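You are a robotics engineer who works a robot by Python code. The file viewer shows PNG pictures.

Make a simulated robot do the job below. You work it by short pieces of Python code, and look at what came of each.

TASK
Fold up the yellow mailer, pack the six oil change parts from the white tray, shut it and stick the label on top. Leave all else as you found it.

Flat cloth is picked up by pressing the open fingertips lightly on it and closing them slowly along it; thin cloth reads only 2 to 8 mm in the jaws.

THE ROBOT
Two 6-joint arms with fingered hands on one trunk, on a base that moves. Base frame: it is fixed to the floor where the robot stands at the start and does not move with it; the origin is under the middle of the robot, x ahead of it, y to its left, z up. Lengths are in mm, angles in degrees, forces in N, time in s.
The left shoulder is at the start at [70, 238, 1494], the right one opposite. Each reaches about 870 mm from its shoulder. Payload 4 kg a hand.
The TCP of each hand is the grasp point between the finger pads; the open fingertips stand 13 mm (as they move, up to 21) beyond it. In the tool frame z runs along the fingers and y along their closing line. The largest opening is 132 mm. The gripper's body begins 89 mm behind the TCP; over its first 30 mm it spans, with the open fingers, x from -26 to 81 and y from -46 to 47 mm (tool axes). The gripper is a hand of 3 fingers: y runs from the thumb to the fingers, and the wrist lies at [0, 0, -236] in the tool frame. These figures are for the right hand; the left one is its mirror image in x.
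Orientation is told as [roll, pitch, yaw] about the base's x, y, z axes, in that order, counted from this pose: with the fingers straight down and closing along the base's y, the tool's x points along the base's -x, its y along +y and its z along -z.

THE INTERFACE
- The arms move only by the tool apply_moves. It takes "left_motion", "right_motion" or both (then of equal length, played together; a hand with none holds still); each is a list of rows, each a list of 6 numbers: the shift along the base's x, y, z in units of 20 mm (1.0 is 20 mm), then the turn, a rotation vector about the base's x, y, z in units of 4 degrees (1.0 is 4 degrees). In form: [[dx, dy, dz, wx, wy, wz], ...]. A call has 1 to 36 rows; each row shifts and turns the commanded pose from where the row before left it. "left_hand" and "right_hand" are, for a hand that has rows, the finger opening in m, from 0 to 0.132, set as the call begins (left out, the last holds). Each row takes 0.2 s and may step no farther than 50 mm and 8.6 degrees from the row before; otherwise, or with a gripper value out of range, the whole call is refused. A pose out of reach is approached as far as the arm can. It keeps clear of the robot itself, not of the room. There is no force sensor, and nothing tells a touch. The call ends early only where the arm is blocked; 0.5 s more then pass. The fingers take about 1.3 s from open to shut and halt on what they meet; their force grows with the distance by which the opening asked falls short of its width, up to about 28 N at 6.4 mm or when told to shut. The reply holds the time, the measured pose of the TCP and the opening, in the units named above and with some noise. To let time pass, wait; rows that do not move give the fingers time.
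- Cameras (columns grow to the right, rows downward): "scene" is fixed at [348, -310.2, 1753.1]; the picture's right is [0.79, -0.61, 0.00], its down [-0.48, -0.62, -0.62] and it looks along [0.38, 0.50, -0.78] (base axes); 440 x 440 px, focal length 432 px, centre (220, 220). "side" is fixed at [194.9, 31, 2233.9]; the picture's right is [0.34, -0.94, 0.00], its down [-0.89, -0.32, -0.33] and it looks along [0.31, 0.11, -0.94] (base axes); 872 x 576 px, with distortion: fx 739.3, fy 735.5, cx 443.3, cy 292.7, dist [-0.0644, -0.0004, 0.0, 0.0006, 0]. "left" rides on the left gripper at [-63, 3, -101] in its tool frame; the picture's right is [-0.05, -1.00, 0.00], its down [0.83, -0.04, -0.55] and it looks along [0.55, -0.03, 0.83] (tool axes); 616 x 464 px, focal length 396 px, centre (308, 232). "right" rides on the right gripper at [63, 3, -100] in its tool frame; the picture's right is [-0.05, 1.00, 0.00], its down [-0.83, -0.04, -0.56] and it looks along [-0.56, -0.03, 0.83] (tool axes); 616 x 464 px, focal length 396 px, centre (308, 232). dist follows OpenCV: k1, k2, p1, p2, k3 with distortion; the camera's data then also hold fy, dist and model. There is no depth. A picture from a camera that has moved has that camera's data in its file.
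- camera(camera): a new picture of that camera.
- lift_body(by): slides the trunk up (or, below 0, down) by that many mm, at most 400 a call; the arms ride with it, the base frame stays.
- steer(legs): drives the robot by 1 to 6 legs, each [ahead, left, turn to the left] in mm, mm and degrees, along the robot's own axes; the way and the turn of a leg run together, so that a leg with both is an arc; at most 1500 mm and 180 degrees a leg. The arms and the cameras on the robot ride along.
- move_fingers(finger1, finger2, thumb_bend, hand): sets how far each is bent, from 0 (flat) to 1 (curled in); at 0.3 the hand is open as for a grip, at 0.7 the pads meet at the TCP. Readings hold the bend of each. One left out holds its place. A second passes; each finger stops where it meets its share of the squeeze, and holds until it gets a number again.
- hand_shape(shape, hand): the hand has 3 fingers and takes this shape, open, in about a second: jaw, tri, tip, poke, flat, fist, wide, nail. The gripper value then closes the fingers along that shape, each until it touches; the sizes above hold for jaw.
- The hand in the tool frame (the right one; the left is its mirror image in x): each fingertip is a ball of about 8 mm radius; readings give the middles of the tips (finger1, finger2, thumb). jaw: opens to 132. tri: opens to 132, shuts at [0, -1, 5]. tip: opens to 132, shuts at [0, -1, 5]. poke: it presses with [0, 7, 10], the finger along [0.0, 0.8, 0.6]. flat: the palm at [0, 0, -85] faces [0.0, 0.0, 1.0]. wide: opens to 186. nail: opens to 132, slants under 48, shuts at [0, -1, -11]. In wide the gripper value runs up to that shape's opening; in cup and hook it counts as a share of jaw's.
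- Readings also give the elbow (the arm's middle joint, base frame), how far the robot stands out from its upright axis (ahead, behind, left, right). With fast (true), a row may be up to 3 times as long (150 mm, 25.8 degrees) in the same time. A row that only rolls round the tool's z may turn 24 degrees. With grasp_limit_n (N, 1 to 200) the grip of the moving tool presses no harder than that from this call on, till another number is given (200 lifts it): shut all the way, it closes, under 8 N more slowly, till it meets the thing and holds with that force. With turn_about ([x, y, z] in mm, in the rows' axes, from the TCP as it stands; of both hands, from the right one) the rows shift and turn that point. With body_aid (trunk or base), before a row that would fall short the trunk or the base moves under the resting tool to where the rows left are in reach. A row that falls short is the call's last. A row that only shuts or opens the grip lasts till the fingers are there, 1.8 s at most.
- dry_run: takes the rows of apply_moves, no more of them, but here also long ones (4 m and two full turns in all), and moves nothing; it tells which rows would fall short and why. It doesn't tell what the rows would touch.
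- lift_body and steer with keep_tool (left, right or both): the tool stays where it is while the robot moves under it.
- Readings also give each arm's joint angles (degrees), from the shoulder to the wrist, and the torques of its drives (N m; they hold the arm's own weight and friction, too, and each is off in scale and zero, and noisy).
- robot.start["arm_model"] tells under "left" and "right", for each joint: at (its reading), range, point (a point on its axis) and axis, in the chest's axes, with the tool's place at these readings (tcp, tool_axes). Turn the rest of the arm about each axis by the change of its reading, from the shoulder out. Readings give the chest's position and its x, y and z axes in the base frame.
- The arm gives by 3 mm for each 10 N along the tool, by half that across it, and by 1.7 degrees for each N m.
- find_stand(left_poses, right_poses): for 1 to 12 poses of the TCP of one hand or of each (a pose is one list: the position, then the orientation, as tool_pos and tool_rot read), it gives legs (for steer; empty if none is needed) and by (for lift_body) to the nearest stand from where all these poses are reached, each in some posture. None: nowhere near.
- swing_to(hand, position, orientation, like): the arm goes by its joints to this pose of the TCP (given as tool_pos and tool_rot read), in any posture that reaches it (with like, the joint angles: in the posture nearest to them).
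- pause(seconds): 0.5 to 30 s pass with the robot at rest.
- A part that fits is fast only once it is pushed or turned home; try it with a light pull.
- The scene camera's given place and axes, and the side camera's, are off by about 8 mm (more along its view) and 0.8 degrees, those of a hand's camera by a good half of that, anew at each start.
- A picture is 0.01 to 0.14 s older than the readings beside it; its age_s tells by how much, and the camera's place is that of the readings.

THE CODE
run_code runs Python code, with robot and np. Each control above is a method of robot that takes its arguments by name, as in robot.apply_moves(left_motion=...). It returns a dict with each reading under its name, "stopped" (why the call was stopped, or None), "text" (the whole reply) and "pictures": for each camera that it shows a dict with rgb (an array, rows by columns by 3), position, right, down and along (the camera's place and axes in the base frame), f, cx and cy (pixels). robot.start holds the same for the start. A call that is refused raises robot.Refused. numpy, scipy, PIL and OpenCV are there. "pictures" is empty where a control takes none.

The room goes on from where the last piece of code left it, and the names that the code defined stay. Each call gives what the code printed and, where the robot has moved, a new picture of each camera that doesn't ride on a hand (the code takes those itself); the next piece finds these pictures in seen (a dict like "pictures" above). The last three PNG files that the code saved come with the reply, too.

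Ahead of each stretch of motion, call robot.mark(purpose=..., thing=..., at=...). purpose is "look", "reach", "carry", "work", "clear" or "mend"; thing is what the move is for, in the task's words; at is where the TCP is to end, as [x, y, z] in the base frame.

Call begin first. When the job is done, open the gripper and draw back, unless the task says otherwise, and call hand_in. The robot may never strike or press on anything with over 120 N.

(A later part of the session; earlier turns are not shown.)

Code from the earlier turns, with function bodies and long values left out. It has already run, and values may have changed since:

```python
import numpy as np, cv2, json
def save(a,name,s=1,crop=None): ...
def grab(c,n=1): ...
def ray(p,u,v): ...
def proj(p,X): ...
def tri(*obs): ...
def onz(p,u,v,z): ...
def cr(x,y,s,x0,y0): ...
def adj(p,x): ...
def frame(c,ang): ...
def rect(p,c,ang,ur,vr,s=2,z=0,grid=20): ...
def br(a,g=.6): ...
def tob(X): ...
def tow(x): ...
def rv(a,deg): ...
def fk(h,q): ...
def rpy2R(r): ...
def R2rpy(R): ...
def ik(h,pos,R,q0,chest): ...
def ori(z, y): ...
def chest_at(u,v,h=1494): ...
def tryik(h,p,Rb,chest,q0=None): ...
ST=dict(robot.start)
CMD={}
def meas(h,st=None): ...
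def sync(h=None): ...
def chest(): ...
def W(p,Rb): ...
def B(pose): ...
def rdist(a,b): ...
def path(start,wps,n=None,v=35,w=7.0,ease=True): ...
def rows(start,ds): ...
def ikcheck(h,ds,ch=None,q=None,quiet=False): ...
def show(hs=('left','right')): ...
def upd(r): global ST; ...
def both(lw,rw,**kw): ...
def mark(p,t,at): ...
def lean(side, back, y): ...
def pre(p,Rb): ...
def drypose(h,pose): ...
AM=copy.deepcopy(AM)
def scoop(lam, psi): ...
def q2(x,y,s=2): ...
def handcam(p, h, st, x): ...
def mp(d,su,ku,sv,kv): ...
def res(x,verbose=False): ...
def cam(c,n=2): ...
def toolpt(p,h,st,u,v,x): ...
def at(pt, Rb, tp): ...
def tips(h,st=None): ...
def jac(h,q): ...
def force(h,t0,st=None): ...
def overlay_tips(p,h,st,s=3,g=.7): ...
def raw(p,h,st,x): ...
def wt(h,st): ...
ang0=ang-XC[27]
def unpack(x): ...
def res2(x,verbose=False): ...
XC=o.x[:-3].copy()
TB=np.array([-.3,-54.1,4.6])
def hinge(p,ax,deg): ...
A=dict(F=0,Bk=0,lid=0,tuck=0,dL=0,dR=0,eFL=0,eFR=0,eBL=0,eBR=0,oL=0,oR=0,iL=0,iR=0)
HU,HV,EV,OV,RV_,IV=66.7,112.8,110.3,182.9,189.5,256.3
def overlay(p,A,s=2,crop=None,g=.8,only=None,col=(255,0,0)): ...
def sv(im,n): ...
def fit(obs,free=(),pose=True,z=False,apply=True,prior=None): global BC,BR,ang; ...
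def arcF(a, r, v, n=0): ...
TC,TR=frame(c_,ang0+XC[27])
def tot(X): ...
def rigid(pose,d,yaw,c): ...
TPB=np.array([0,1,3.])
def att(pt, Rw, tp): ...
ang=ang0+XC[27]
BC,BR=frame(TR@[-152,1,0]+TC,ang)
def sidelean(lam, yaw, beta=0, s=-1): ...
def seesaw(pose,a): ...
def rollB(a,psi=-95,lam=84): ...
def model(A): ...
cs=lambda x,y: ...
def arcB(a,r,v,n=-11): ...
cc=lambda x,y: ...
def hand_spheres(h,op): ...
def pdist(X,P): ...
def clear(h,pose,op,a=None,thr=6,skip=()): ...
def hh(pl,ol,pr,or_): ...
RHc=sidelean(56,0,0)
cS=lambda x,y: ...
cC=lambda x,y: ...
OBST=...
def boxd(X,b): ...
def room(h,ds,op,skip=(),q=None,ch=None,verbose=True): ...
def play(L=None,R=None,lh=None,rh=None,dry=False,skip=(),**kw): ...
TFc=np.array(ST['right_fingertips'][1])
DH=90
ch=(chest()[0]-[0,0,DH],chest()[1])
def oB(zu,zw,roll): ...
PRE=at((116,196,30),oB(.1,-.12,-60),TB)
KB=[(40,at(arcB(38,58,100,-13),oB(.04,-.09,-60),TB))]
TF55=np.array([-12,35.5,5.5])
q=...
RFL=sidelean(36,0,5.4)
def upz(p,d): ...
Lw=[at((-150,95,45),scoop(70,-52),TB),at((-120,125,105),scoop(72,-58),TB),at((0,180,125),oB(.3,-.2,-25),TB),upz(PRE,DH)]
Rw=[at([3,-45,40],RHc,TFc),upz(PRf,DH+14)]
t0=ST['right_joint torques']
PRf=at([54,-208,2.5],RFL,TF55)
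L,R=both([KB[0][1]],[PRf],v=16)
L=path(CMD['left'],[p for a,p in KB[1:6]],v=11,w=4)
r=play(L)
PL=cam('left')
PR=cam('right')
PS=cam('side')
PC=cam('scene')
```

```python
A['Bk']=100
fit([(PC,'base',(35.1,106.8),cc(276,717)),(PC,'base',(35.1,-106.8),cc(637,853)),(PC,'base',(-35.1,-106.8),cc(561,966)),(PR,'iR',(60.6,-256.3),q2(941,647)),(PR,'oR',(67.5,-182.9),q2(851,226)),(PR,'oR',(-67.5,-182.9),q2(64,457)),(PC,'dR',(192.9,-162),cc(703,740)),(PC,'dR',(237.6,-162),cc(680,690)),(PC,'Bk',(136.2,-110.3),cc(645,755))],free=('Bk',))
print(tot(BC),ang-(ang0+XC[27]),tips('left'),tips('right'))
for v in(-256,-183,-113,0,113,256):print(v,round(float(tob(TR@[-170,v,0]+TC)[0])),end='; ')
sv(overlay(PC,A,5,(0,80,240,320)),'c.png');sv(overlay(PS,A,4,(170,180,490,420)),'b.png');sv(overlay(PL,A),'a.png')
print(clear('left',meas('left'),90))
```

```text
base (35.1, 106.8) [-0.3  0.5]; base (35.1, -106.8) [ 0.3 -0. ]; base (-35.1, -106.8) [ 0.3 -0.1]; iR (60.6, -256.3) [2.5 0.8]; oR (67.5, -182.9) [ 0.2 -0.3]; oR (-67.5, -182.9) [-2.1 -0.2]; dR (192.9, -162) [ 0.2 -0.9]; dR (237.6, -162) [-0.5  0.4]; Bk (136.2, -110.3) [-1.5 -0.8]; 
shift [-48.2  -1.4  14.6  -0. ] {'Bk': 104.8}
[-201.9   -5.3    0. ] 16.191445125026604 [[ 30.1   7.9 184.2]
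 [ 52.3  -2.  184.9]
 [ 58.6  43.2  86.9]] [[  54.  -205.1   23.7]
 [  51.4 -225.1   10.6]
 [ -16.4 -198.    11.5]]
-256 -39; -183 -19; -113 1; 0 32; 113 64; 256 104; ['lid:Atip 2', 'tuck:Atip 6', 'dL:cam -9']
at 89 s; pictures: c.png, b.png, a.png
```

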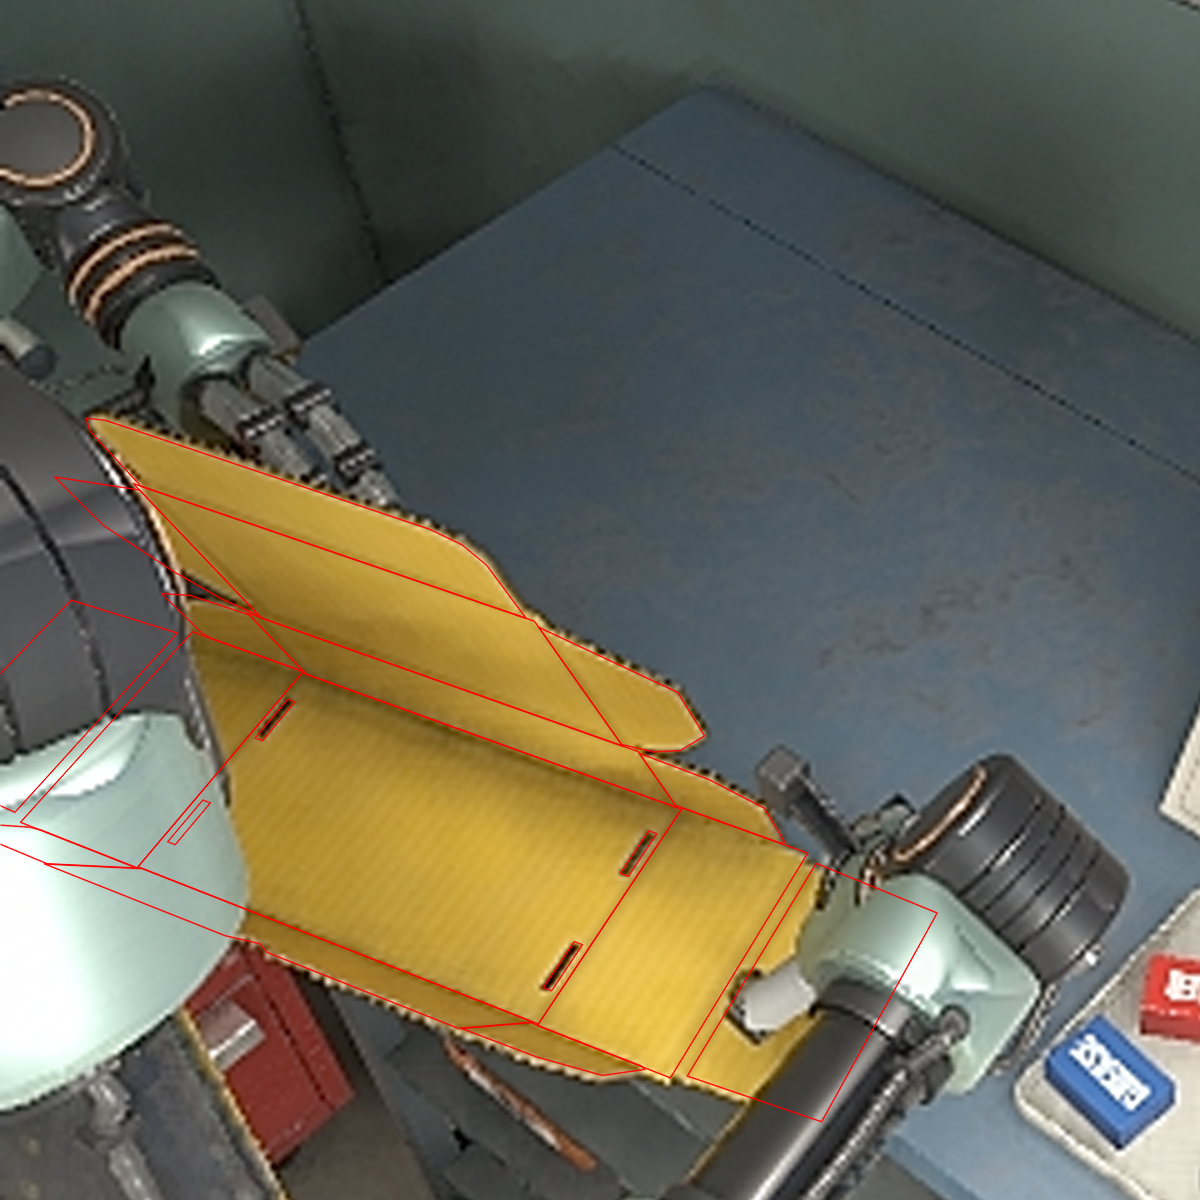

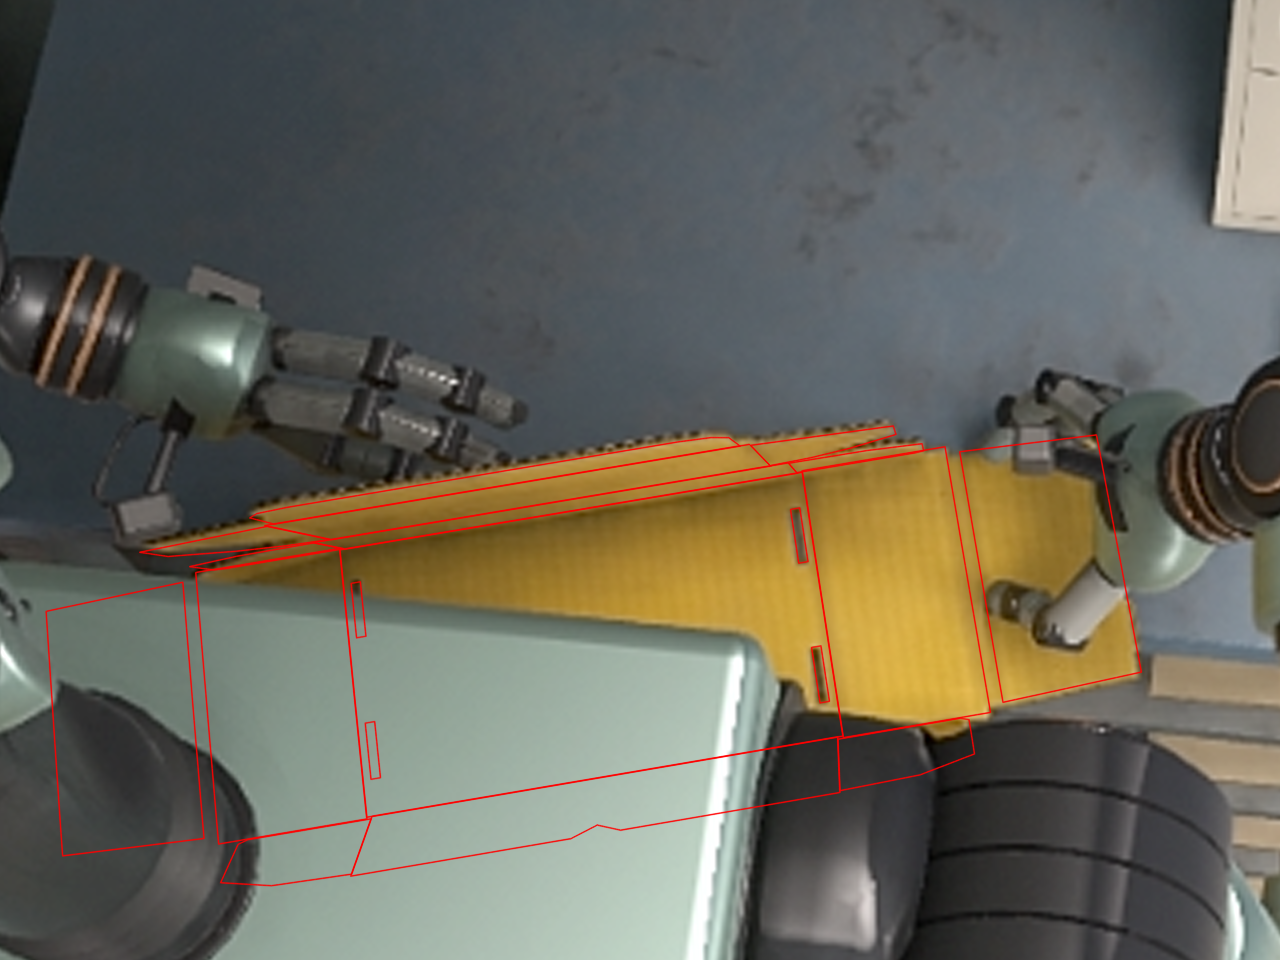

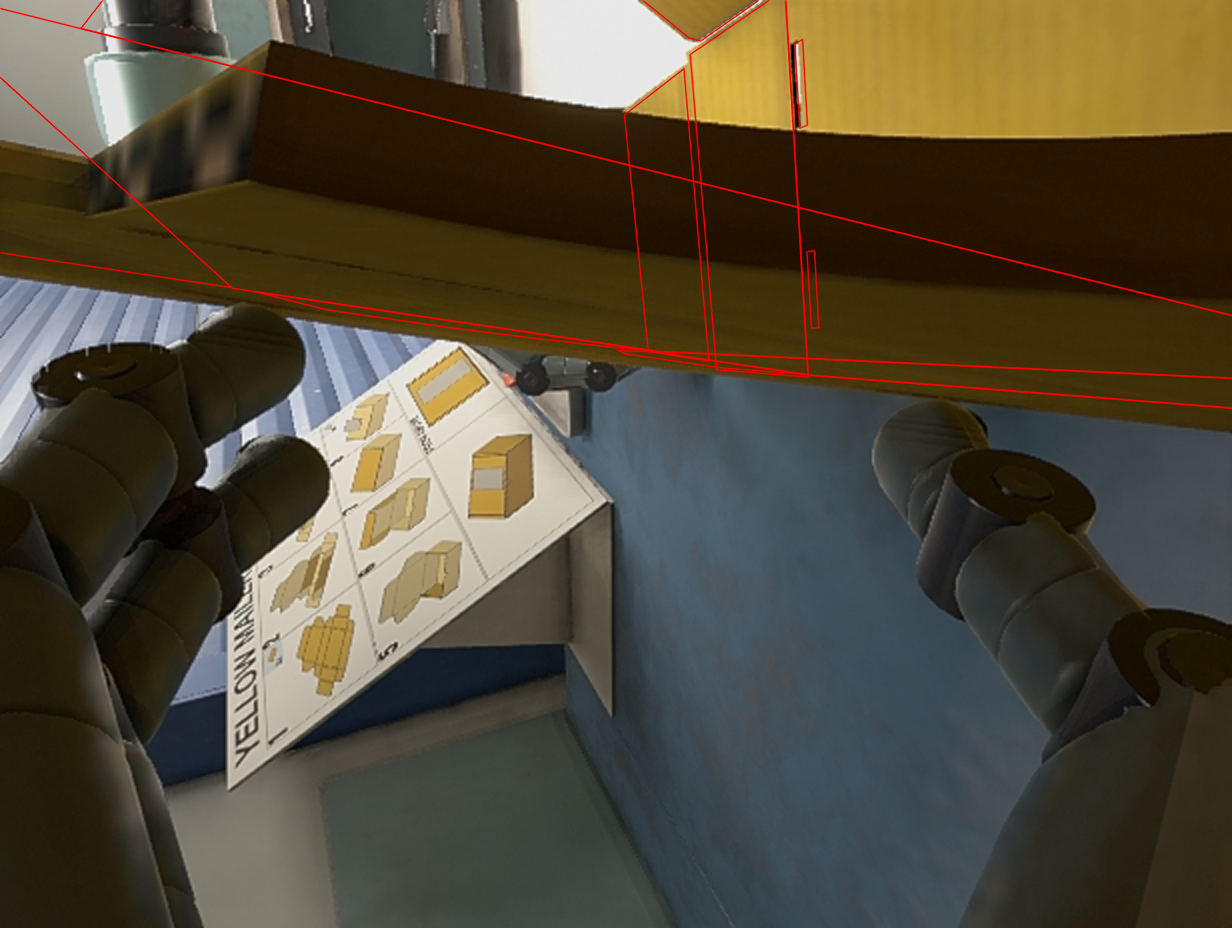

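```python
print(A, OBST)
show()
ps={k:cam(k,3) for k in ['scene','side','left','right']}
sv(overlay(ps['scene'],A,2),'a.png');sv(overlay(ps['side'],A,2,crop=(130,60,760,480)),'b.png')
sv(np.hstack([br(ps['left']['rgb'],.8),br(ps['right']['rgb'],.8)]),'c.png')
```

```text
{'F': np.float64(55.086478298003385), 'Bk': np.float64(104.84280241314744), 'lid': 0, 'tuck': 0, 'dL': 0, 'dR': 0, 'eFL': 0, 'eFR': 0, 'eBL': 0, 'eBR': 0, 'oL': 0, 'oR': 0, 'iL': 0, 'iR': 0, 'pitch': 0, 'roll': 0, 'dz': 0} {'chest': ((-1000, 372, -900), (-150, 900, 82)), 'bar': ((-140, 415, -20), (-100, 900, 30)), 'table': ((-171, -835, -880), (335, 330, -2.5)), 'tray': ((-130, -672, -3), (25, -328, 42)), 'disp': ((-178, -825, -3), (-25, -695, 72))}
left box pos [ 51.2  26.6 137.9] meas-cmd [-0.2  0.5  3. ] rot dev [ 0.1 -0.   0. ] w 89.4 nail q [-12.7, 7.6, 0.0, 112.6, 75.0, -98.4, -82.8] tq [2.45, 1.46, -0.19, 5.47, 0.69, -0.32, 0.01]
right box pos [  17.1 -209.    17.9] meas-cmd [3.8 1.2 7.3] rot dev [ 0.   0.1 -0.1] w 54.9 jaw q [-15.9, 20.4, 0.0, 108.8, 55.1, -84.1, 2.3] tq [-1.76, 5.54, -0.29, -0.4, -2.1, 0.12, -0.26]
at 89 s; pictures: a.png, b.png, c.png
```

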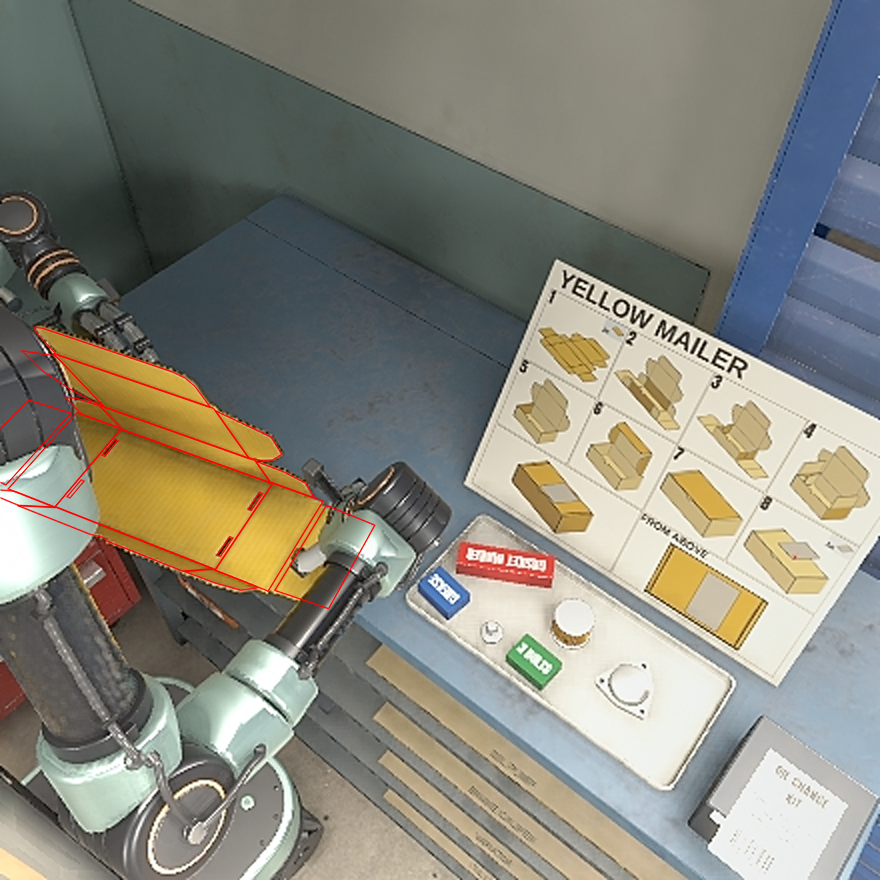

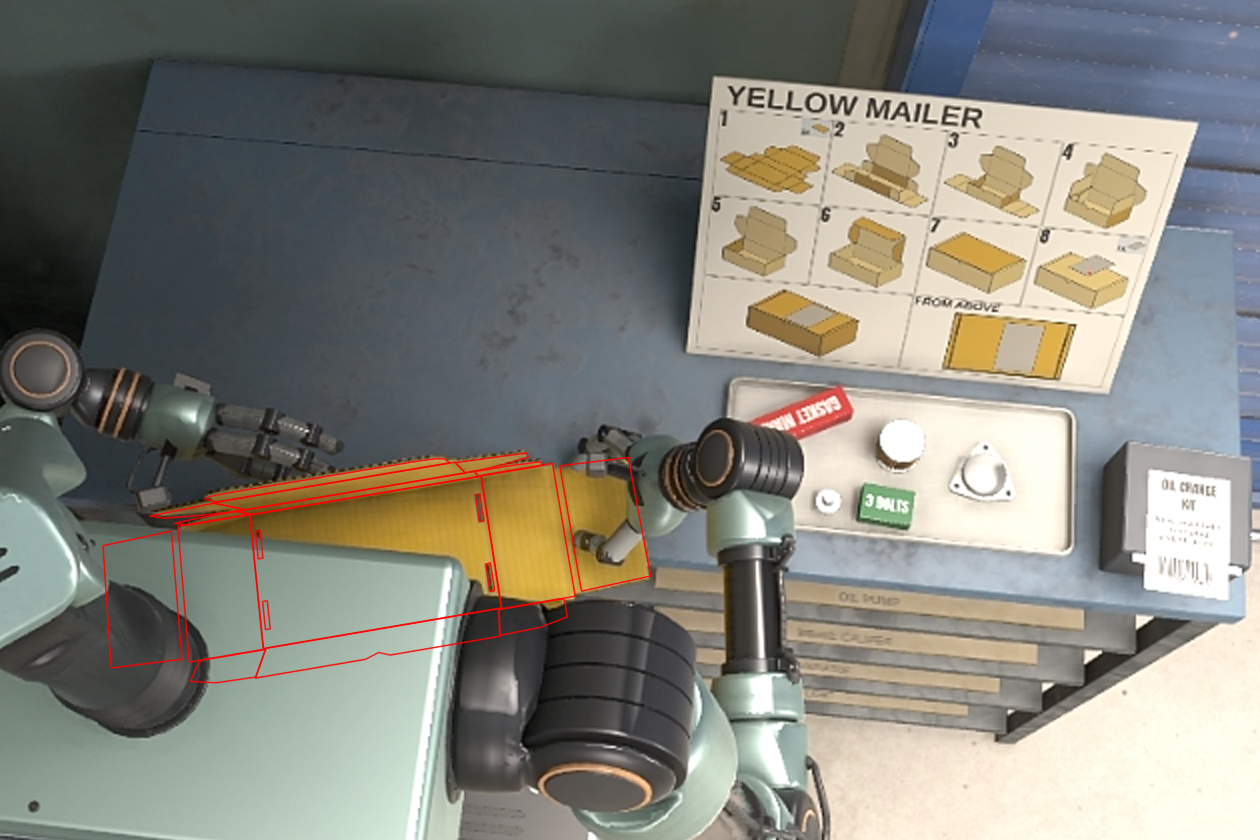

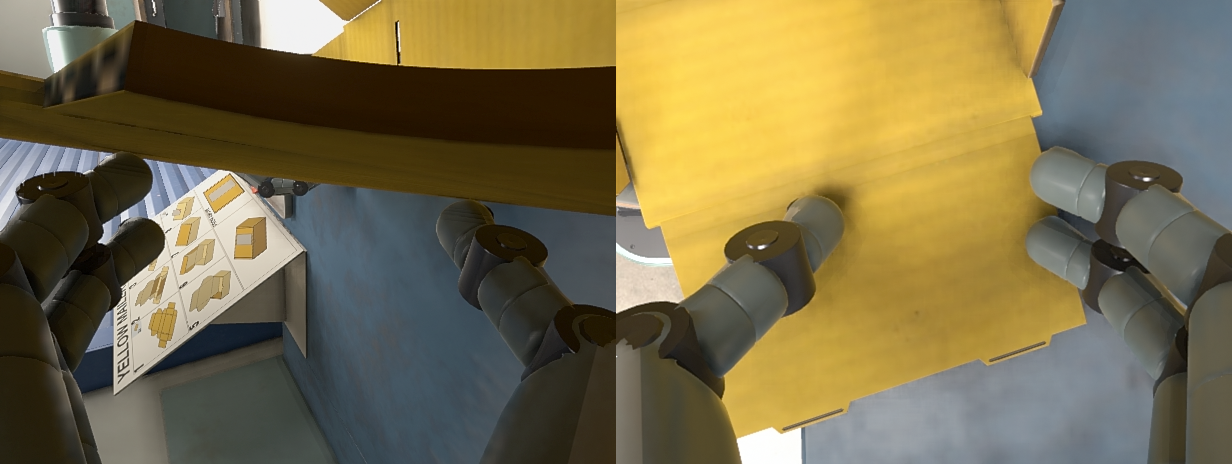

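```python
p,R=B(CMD['left']);print(p,'\n',R.round(2),'wrist',p+R@[0,0,-236],tot(tow(p+R@[0,0,-236])))
print(tips('left'),tips('right'))
print(AM['left']['range'],TB,TF55,TFc,TPB)
def hrot(pose,da,dv=0,dh=0): # turn a pose about the back hinge
    c=tow((HU,0,0));Rx=rv(BR@[0,-1,0],da);return Rx@(pose[0]-c)+c+BR@[0,dv,dh],Rx@pose[1]
RP=lean(18,16,(1,0,0))
w1=hrot(CMD['left'],-18,25)
w2=W((150,130,125),lean(55,-12,(.8,-.3,.5)))
w3=W((130,225,135),lean(35,0,(1,-.2,.2)))
w4=at((-60,230,90),RP,TB)
w5=at((-88,226,20),RP,TB)
w6=at((-85,226,-8),RP,TB)
Lp=path(CMD['left'],[w1,w2,w3,w4,w5,w6])
play(L=Lp,dry=True)
for i,d in enumerate(Lp):
    # largest Bk at which the hand is not in the lid
    b=[a for a in range(40,125,3) if not [c for c in clear('left',d,90,{'Bk':a},thr=0) if c[:2] in('Bk','li','tu','dL','eB')]]
    print(i,B(d)[0].round(),tot(d[0]+d[1]@[0,0,-236]).round(),(min(b),max(b)) if b else None,clear('left',d,90,{'Bk':45},thr=8))
```

```text
[ 51.4  26.1 134.9] 
 [[ 0.9 -0.2 -0.4]
 [-0.4 -0.4 -0.8]
 [ 0.   0.9 -0.4]] wrist [138.3 224.4 228.9] [-131.7  248.8  229. ]
[[ 30.1   7.9 184.2]
 [ 52.3  -2.  184.9]
 [ 58.6  43.2  86.9]] [[  54.  -205.1   23.7]
 [  51.4 -225.1   10.6]
 [ -16.4 -198.    11.5]]
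[[-66.0, 170.0], [-9.3, 147.0], [0.0, 0.0], [2.0, 144.0], [-164.0, 164.0], [-115.0, 115.0], [-172.0, 172.0]] [ -0.3 -54.1   4.6] [-12.   35.5   5.5] [-11.6   5.4   5.8] [0. 1. 3.]
left room {}
left rows 24 ik err 28.2 margin 0 maxstep 31 end q [-62.  20.   0. 134.  19. -49.  28.] [(16, 10), (17, 16), (18, 16), (19, 28), (20, 21)]
left hand would fall short: row 16, 17, 18, 19, 20 (row 16: the arm can't take that pose from this posture; short by 4.0 mm and 1.0 degrees; another posture of the arm reaches the last pose; with body_aid the robot looks for a place from which the rows are in reach)

0 [ 59.  31. 135.] [-120.  257.  223.] (40, 124) []
1 [ 75.  40. 134.] [-98. 273. 211.] (40, 124) []
2 [ 91.  49. 133.] [-78. 289. 198.] (40, 124) []
3 [ 99.  59. 132.] [-81. 301. 200.] (40, 124) []
4 [106.  68. 131.] [-89. 312. 205.] (40, 124) []
5 [113.  77. 130.] [-96. 321. 212.] (40, 124) []
6 [119.  87. 129.] [-103.  329.  219.] (40, 124) []
7 [126.  96. 128.] [-109.  336.  227.] (40, 124) []
8 [132. 105. 128.] [-114.  342.  236.] (40, 124) []
9 [139. 115. 127.] [-117.  347.  244.] (40, 124) []
10 [146. 124. 126.] [-119.  352.  253.] (40, 124) ['lid:Btip 2', 'tuck:Btip 6', 'dL:Btip 2']
11 [148. 138. 126.] [-126.  356.  265.] (40, 124) ['lid:Btip 7', 'dL:Btip -4']
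12 [144. 158. 128.] [-141.  363.  282.] (40, 124) ['dL:Btip 0']
13 [140. 179. 130.] [-155.  369.  297.] (40, 124) ['dL:Btip 6']
14 [135. 200. 132.] [-166.  373.  312.] (40, 124) []
15 [131. 221. 135.] [-176.  377.  326.] (40, 124) []
16 [103. 227. 130.] [-214.  358.  329.] (40, 124) []
17 [ 70. 230. 123.] [-258.  333.  330.] (40, 124) []
18 [ 37. 232. 117.] [-299.  307.  328.] (40, 124) []
19 [  4. 235. 110.] [-340.  281.  326.] (40, 124) []
20 [-16. 235.  89.] [-362.  266.  306.] (40, 124) []
21 [-29. 233.  58.] [-374.  261.  275.] (40, 124) []
22 [-36. 232.  26.] [-380.  258.  243.] (40, 124) []
23 [-34. 232.  10.] [-379.  258.  226.] (40, 124) ['iL:Btip 7']
at 89 s; pictures: scene, side
```

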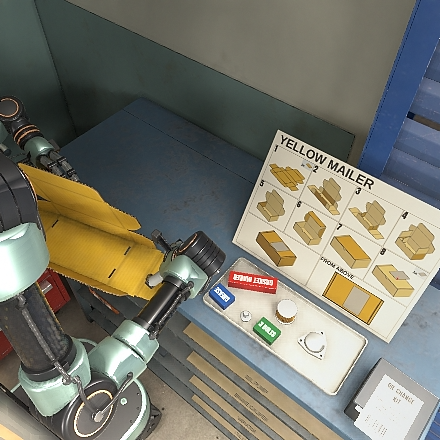

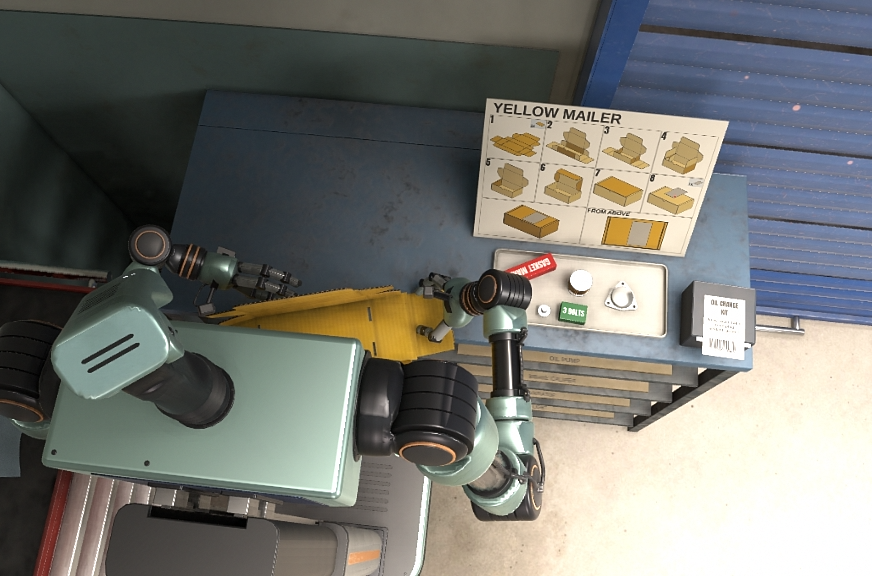

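```python
TF90=np.array([0,53,5.])
LIDP=('Bk','li','tu','dL','dR','eB')
def settle(h,ds,op,key,a0,rest,pre=LIDP,step=2,extra={}):
    a=a0;out=[]
    hit=lambda d,a:[c for c in clear(h,d,op,{**extra,key:a},thr=0) if c[:2] in pre]
    for d in ds:
        n=0
        while hit(d,a) and n<40:a+=step;n+=1
        while a-step>=rest and not hit(d,a-step):a-=step
        out.append((a,hit(d,a-step) if a-step>=rest else []))
    return out
RP=lean(24,10,(1,0,0))
w1=at((85,112,165),ori((-.25,-.85,-.42),(0,-.45,.9)),TF90)
w2=at((140,152,128),ori((-.05,-.85,-.5),(.45,-.45,.75)),TF90)
w3=at((150,200,90),ori((0,-.7,-.7),(.85,-.37,.37)),TF90)
w4=at((-20,228,32),lean(30,5,(1,0,.1)),TB)
w5=at((-86,226,18),RP,TB)
w6=at((-86,226,-8),RP,TB)
Lp=path(CMD['left'],[w1,w2,w3,w4,w5,w6])
play(L=Lp,dry=True)
for i,(d,s_) in enumerate(zip(Lp,settle('left',Lp,90,'Bk',105,45))):
    print(i,B(d)[0].round(),tot(d[0]+d[1]@[0,0,-236]).round(),s_,clear('left',d,90,{'Bk':s_[0]},thr=8))
```

```text
left room {}
left rows 22 ik err 0.0 margin 5 maxstep 12 end q [-59.  31.   0. 131.  34. -48.  29.] []
every row is in reach

0 [ 56.  42. 133.] [-135.  265.  228.] (109, ['dL:cam -1']) ['dL:cam 4']
1 [ 66.  74. 129.] [-143.  298.  225.] (101, ['lid:Atip -1']) ['Bk:Ttip 7', 'lid:Atip 5', 'dL:cam 5']
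2 [ 76. 105. 124.] [-150.  331.  223.] (97, ['lid:Atip -2']) ['lid:Atip 4']
3 [ 85. 137. 120.] [-157.  363.  221.] (93, ['dL:Atip -2']) ['lid:Atip 8', 'dL:Atip 4']
4 [ 92. 148. 114.] [-164.  375.  217.] (89, ['dL:Atip -1']) ['dL:Atip 5']
5 [ 99. 157. 107.] [-171.  383.  214.] (83, ['dL:A2 -5']) ['dL:Atip 1', 'eBL:Ttip 7']
6 [105. 166. 101.] [-177.  390.  212.] (79, ['dL:A1 -4']) ['dL:A1 2']
7 [112. 175.  95.] [-183.  396.  211.] (75, ['dL:A2 -2']) ['dL:A2 3']
8 [115. 184.  89.] [-189.  400.  212.] (71, ['dL:A2 -1']) ['dL:A2 4']
9 [113. 192.  86.] [-196.  400.  218.] (67, ['dL:A2 -3']) ['dL:A2 1']
10 [111. 200.  83.] [-201.  400.  224.] (63, ['dL:Atip -3']) ['dL:Atip 0']
11 [109. 208.  80.] [-206.  400.  230.] (45, []) []
12 [107. 216.  77.] [-209.  399.  236.] (45, []) []
13 [103. 223.  73.] [-212.  397.  241.] (45, []) []
14 [ 88. 225.  66.] [-230.  384.  242.] (45, []) []
15 [ 73. 226.  59.] [-247.  371.  243.] (45, []) []
16 [ 59. 228.  52.] [-262.  357.  244.] (45, []) []
17 [ 44. 229.  45.] [-275.  343.  245.] (45, []) []
18 [ 23. 230.  39.] [-296.  327.  244.] (45, []) []
19 [-10. 231.  34.] [-334.  305.  244.] (45, []) []
20 [-33. 232.  21.] [-361.  288.  233.] (45, []) []
21 [-33. 232.   4.] [-361.  288.  217.] (45, []) ['iL:Btip -6']
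at 89 s; pictures: scene, side
```

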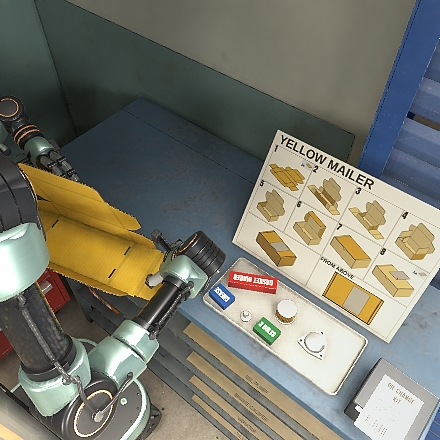

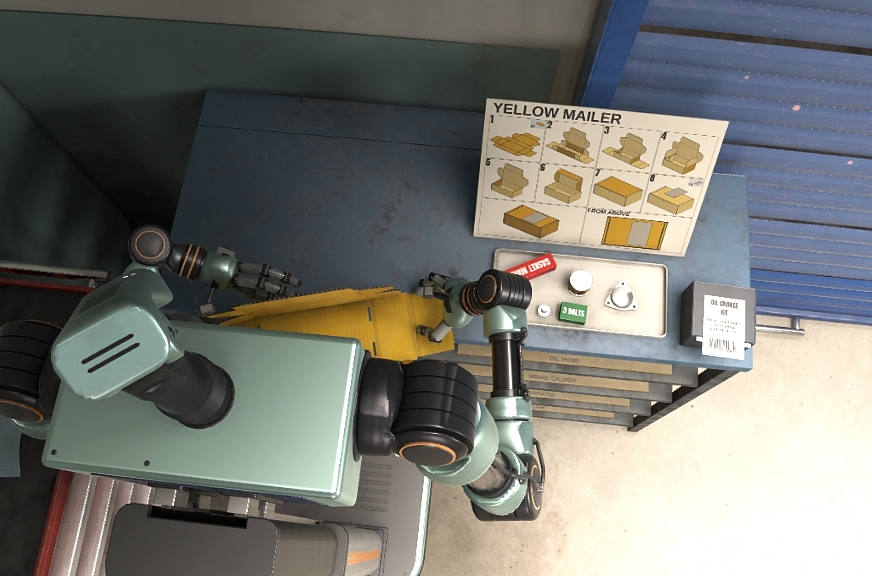

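```python
RP=lean(22,15,(1,0,0))
w4=at((-20,228,30),lean(30,8,(1,0,.1)),TB)
w5=at((-86,226,18),RP,TB)
Lp=path(CMD['left'],[w1,w2,w3,w4,w5])
mark('work','yellow mailer: hold the back wall crease',CMD['left'][0])
tq_a=np.array(ST['left_joint torques'])
upd(robot.pause(seconds=12));print(tq_a,ST['left_joint torques'])
mark('mend','yellow mailer: let the lid down and go to the left flap to push the blank back',w5[0])
play(L=Lp)
show()
ps={k:cam(k,2) for k in ['scene','side','left','right']}
A['Bk']=46
sv(overlay(ps['scene'],A,4,crop=(0,110,220,320)),'a.png');sv(overlay(ps['side'],A,3,crop=(130,170,480,420)),'b.png')
sv(np.hstack([overlay(ps['left'],A,1),overlay(ps['right'],A,1)]),'c.png')
```

```text
[ 2.5  1.5 -0.2  5.5  0.7 -0.3  0. ] [3.26, 0.54, -0.16, 6.13, 0.73, -0.13, -0.03]
left box pos [-35.7 234.4  35.5] meas-cmd [-1.1  1.5  1.4] rot dev [-0.   0.3  0.2] w 90.5 nail q [-66.0, 34.6, 0.0, 138.8, 22.9, -44.9, 41.0] tq [-5.51, 1.7, -0.17, 6.01, -0.01, 0.43, -0.05]
right box pos [  17.7 -209.    19.1] meas-cmd [4.4 1.2 8.5] rot dev [-0.1  0.1 -0.1] w 55.3 jaw q [-16.1, 20.6, 0.0, 109.3, 55.2, -84.0, 2.8] tq [-1.03, 4.95, -0.19, -0.32, -1.75, 0.09, -0.33]
at 106 s; pictures: scene, side, a.png, b.png, c.png
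```

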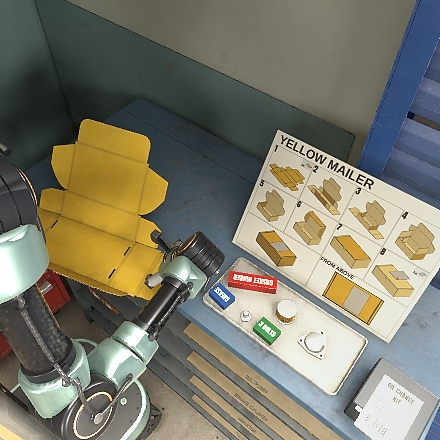

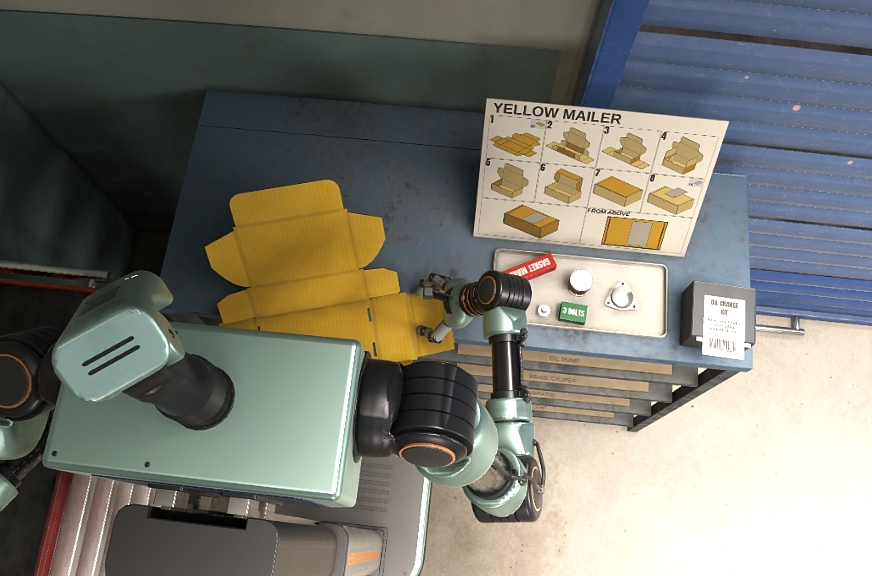

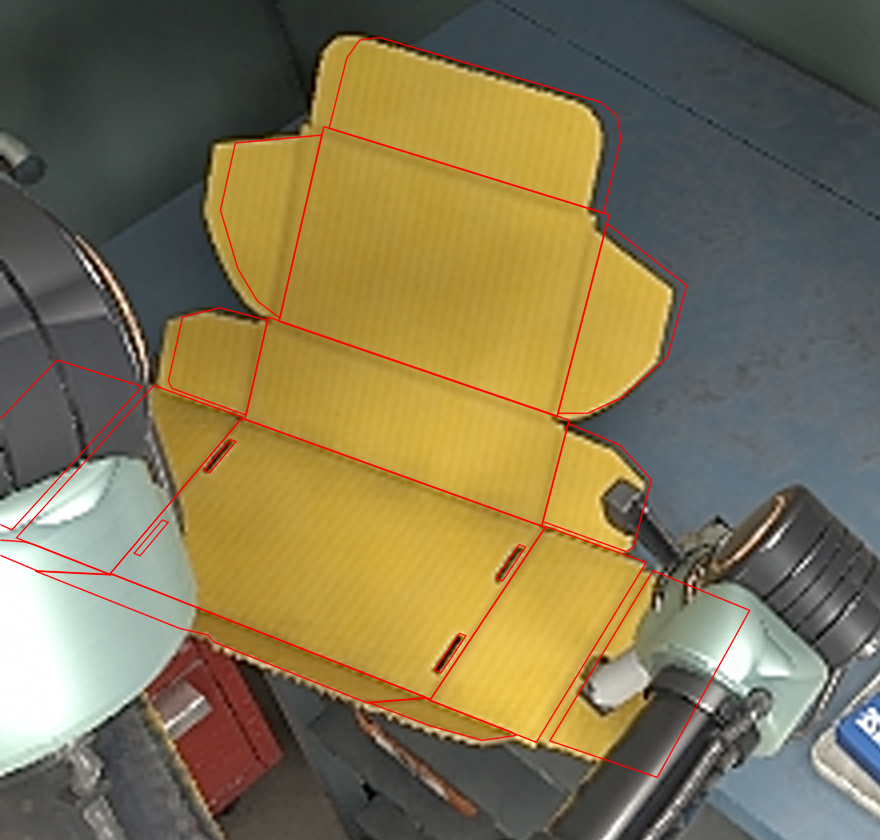

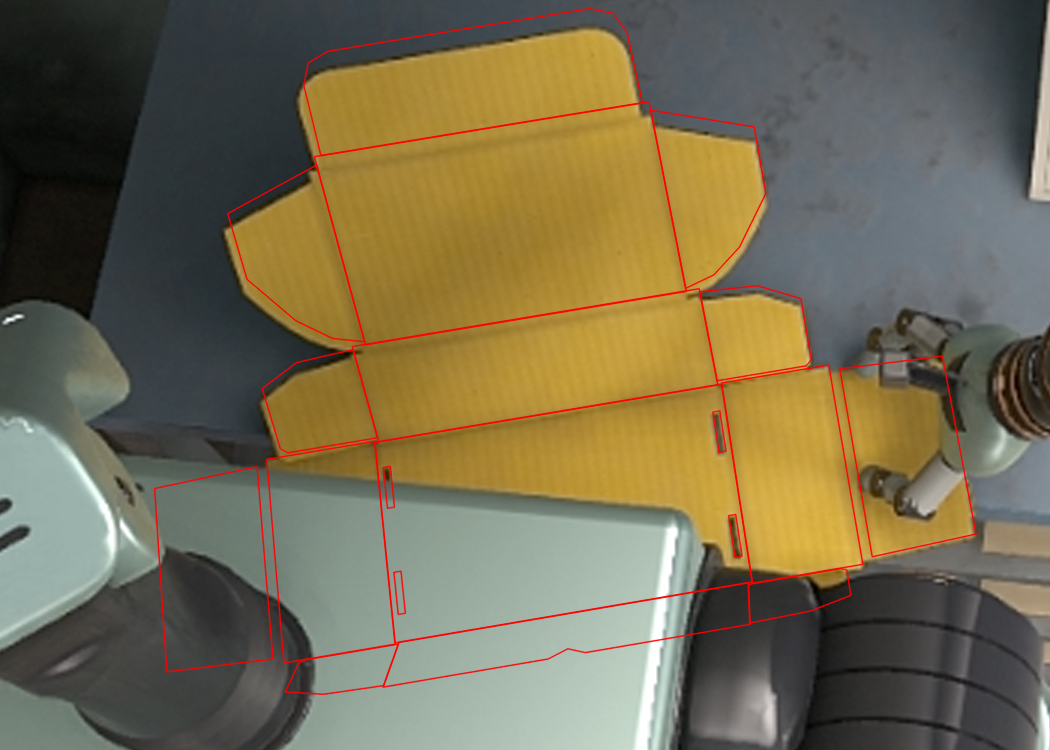

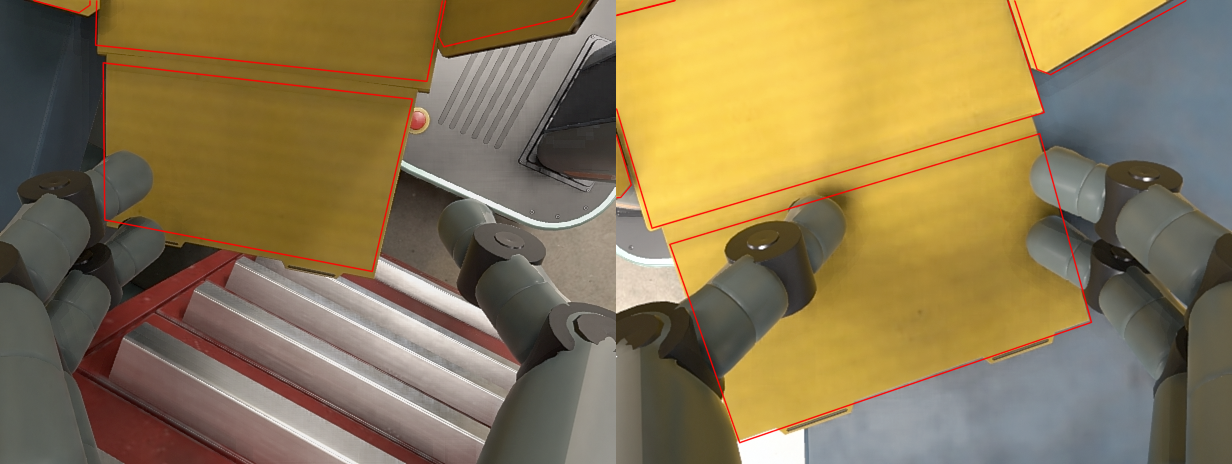

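```python
piv=tow((35,-217,0))
a0=at((-80,226,-4),RP,TB);a1=at((-72,226,-4),RP,TB)
wp=[a0+(20,)]+[rigid(a1,np.zeros(3),-a,piv)+(16,) for a in(0,4,8,12,16)]
Lp=path(CMD['left'],wp)
print(tot(Lp[-1][0]),[clear('left',d,90,thr=3) for d in Lp[:3]])
mark('mend','yellow mailer: push the blank back square onto the table',Lp[-1][0])
play(L=Lp)
show()
ps={k:cam(k,2) for k in ['scene','side','left','right']}
c_,_=rigid((BC,BR),np.zeros(3),-16,piv);ang-=16;BC,BR=frame(c_,ang);A['Bk']=50
sv(overlay(ps['scene'],A,4,crop=(0,90,220,300)),'a.png');sv(overlay(ps['side'],A,3,crop=(150,150,500,400)),'b.png')
sv(np.hstack([overlay(ps['left'],A,1),overlay(ps['right'],A,1)]),'c.png')
```

```text
[-164.9  245.8   12.1] [[], [], ['iL:T2 -8']]
left box pos [103.7 231.7  13.6] meas-cmd [-1.9  0.9  1.5] rot dev [-0.3  0.1  0.3] w 90.7 nail q [-33.0, 37.6, 0.0, 120.7, 49.0, -62.9, 15.6] tq [1.39, 5.82, -0.14, 5.72, 0.27, 0.41, -0.04]
right box pos [  16.8 -208.    18.6] meas-cmd [3.5 2.2 8. ] rot dev [-0.1  0.1 -0.3] w 55.1 jaw q [-16.3, 20.6, 0.0, 109.5, 55.2, -83.8, 2.9] tq [-0.98, 4.94, -0.03, -0.08, -2.23, 0.22, -0.44]
at 110 s; pictures: scene, side, a.png, b.png, c.png
```

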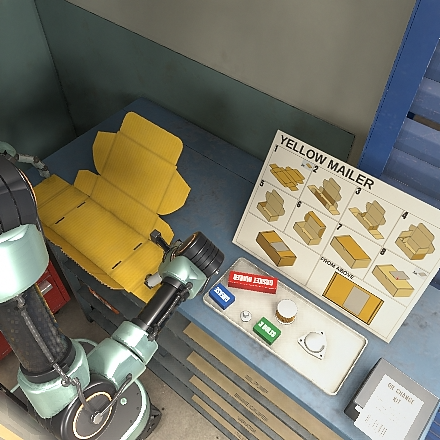

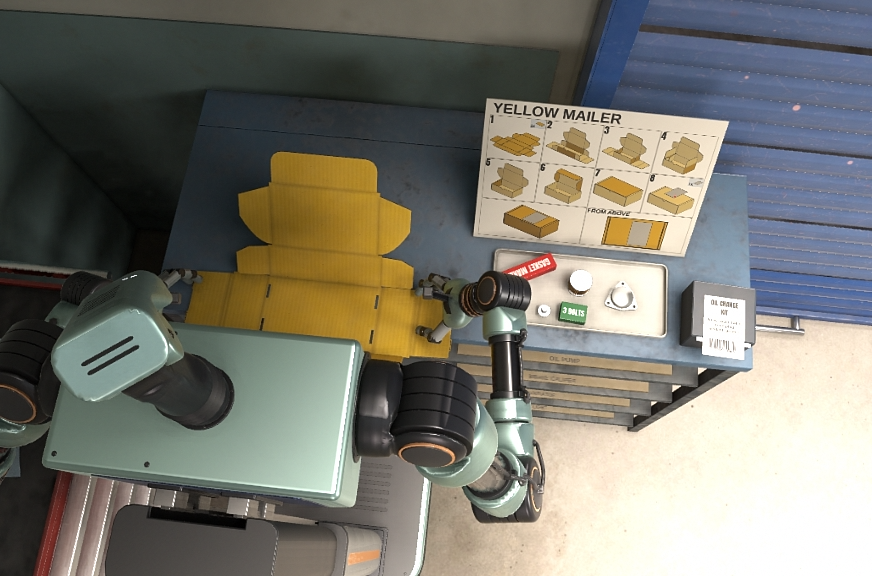

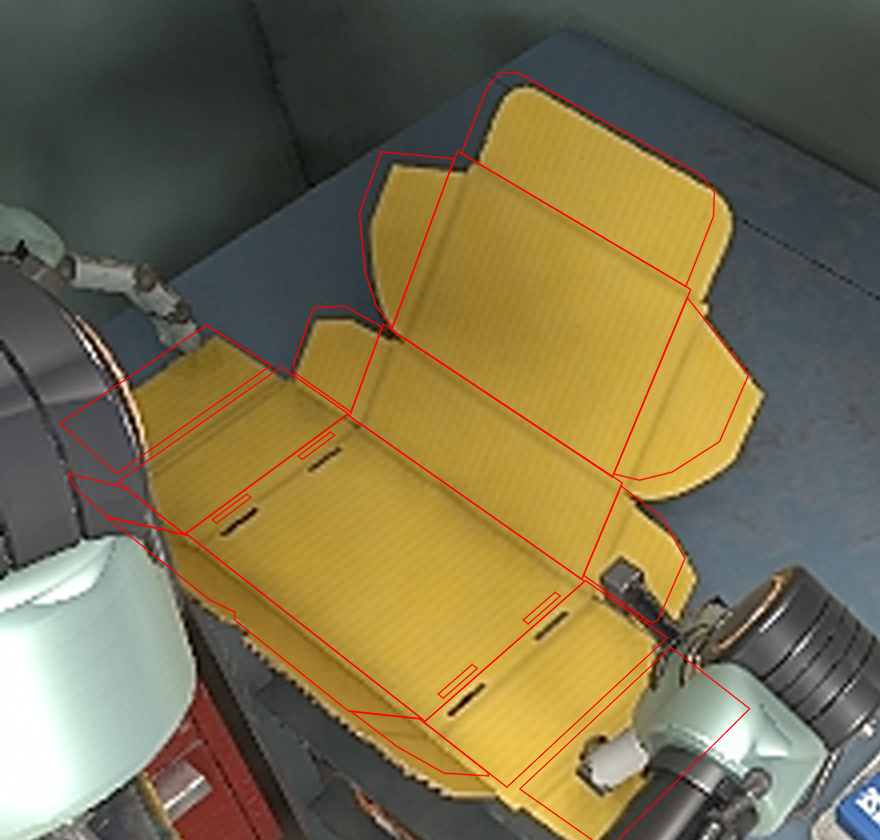

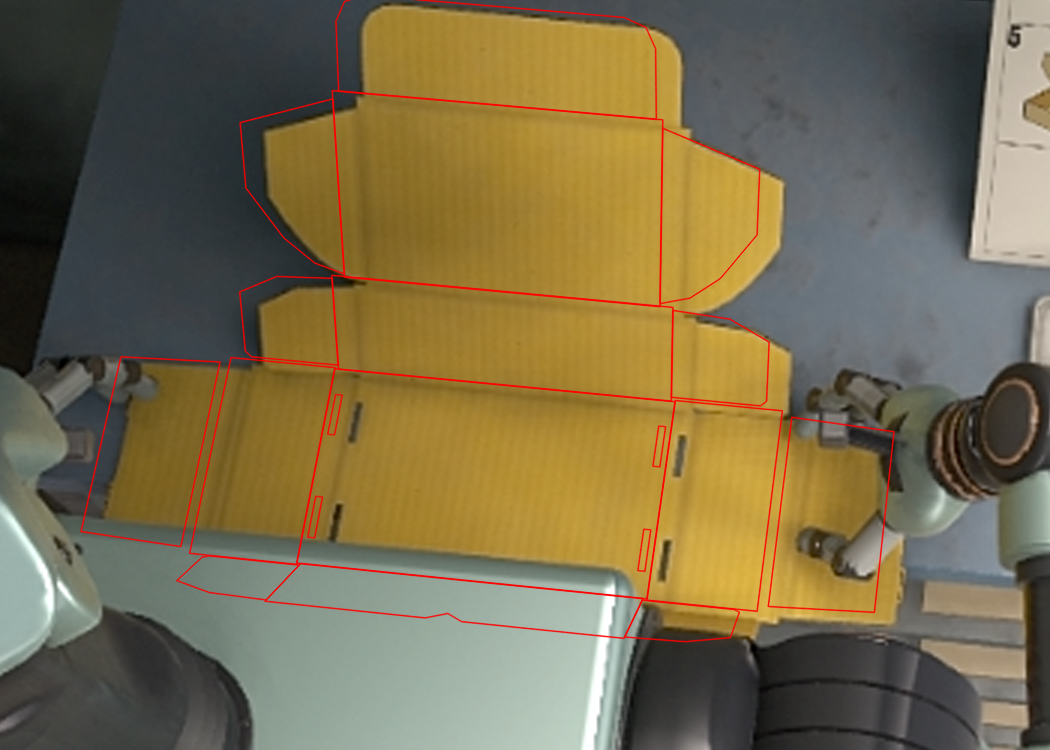

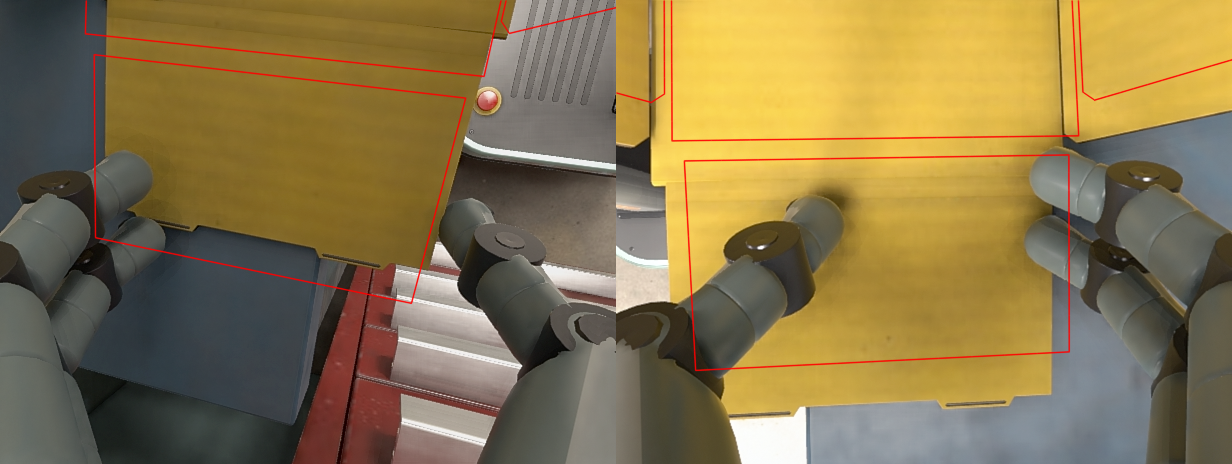

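```python
s_=lambda x,y:cr(x,y,3,150,150);c_=lambda x,y:cr(x,y,4,0,90)
S,C,Lc,Rc=ps['side'],ps['scene'],ps['left'],ps['right']
fit([(S,'base',(35.1,106.7),s_(356,423)),(S,'base',(-35.1,106.7),s_(336,523)),(S,'base',(35.1,-106.7),s_(680,456)),(S,'base',(-35.1,-106.7),s_(665,560)),
(S,'dL',(237.6,162),s_(265,131)),(S,'dR',(237.6,-162),s_(784,183)),
(C,'base',(35.1,106.7),c_(325,458)),(C,'base',(-35.1,106.7),c_(239,521)),(C,'base',(35.1,-106.7),c_(551,626)),(C,'base',(-35.1,-106.7),c_(466,700)),
(C,'dL',(237.6,162),c_(394,166)),(C,'dR',(237.6,-162),c_(764,395)),(Rc,'iR',(60.6,-256.3),(1051-616,394)),(Rc,'oR',(-67.5,-182.9),(652-616,184))],free=('Bk',))
print(tot(BC),np.degrees(np.arctan2(*(TR.T@BR)[[1,0],0])));print(tips('left'),tips('right'))
sv(np.hstack([overlay(ps['left'],A,1),overlay(ps['right'],A,1)]),'c.png');sv(overlay(ps['scene'],A,4,crop=(0,90,220,300)),'a.png')
```

```text
base (35.1, 106.7) [-0.3 -0.1]; base (-35.1, 106.7) [-0.4  0.8]; base (35.1, -106.7) [-0.1  0.2]; base (-35.1, -106.7) [-0.2  0.2]; dL (237.6, 162) [-0.6 -0.6]; dR (237.6, -162) [-0.3 -1.3]; base (35.1, 106.7) [0.  0.4]; base (-35.1, 106.7) [0.1 0.5]; base (35.1, -106.7) [-0.  -0.2]; base (-35.1, -106.7) [ 0.1 -0.2]; dL (237.6, 162) [-0.2 -0.5]; dR (237.6, -162) [-0.5 -0.7]; iR (60.6, -256.3) [0.4 2.6]; oR (-67.5, -182.9) [-0.4 -0.7]; 
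shift [ -5.1 -14.2  -0.3  -0. ] {'Bk': 49.5}
[-148.6   -1.2    0. ] -0.14223958991462549
[[ 33.5 240.   25.4]
 [ 33.9 262.6  16.4]
 [-70.8 241.   -2.1]] [[  55.7 -185.1   24.4]
 [  58.8 -204.7   10.7]
 [ -15.1 -197.3   11.8]]
at 110 s; pictures: c.png, a.png
```

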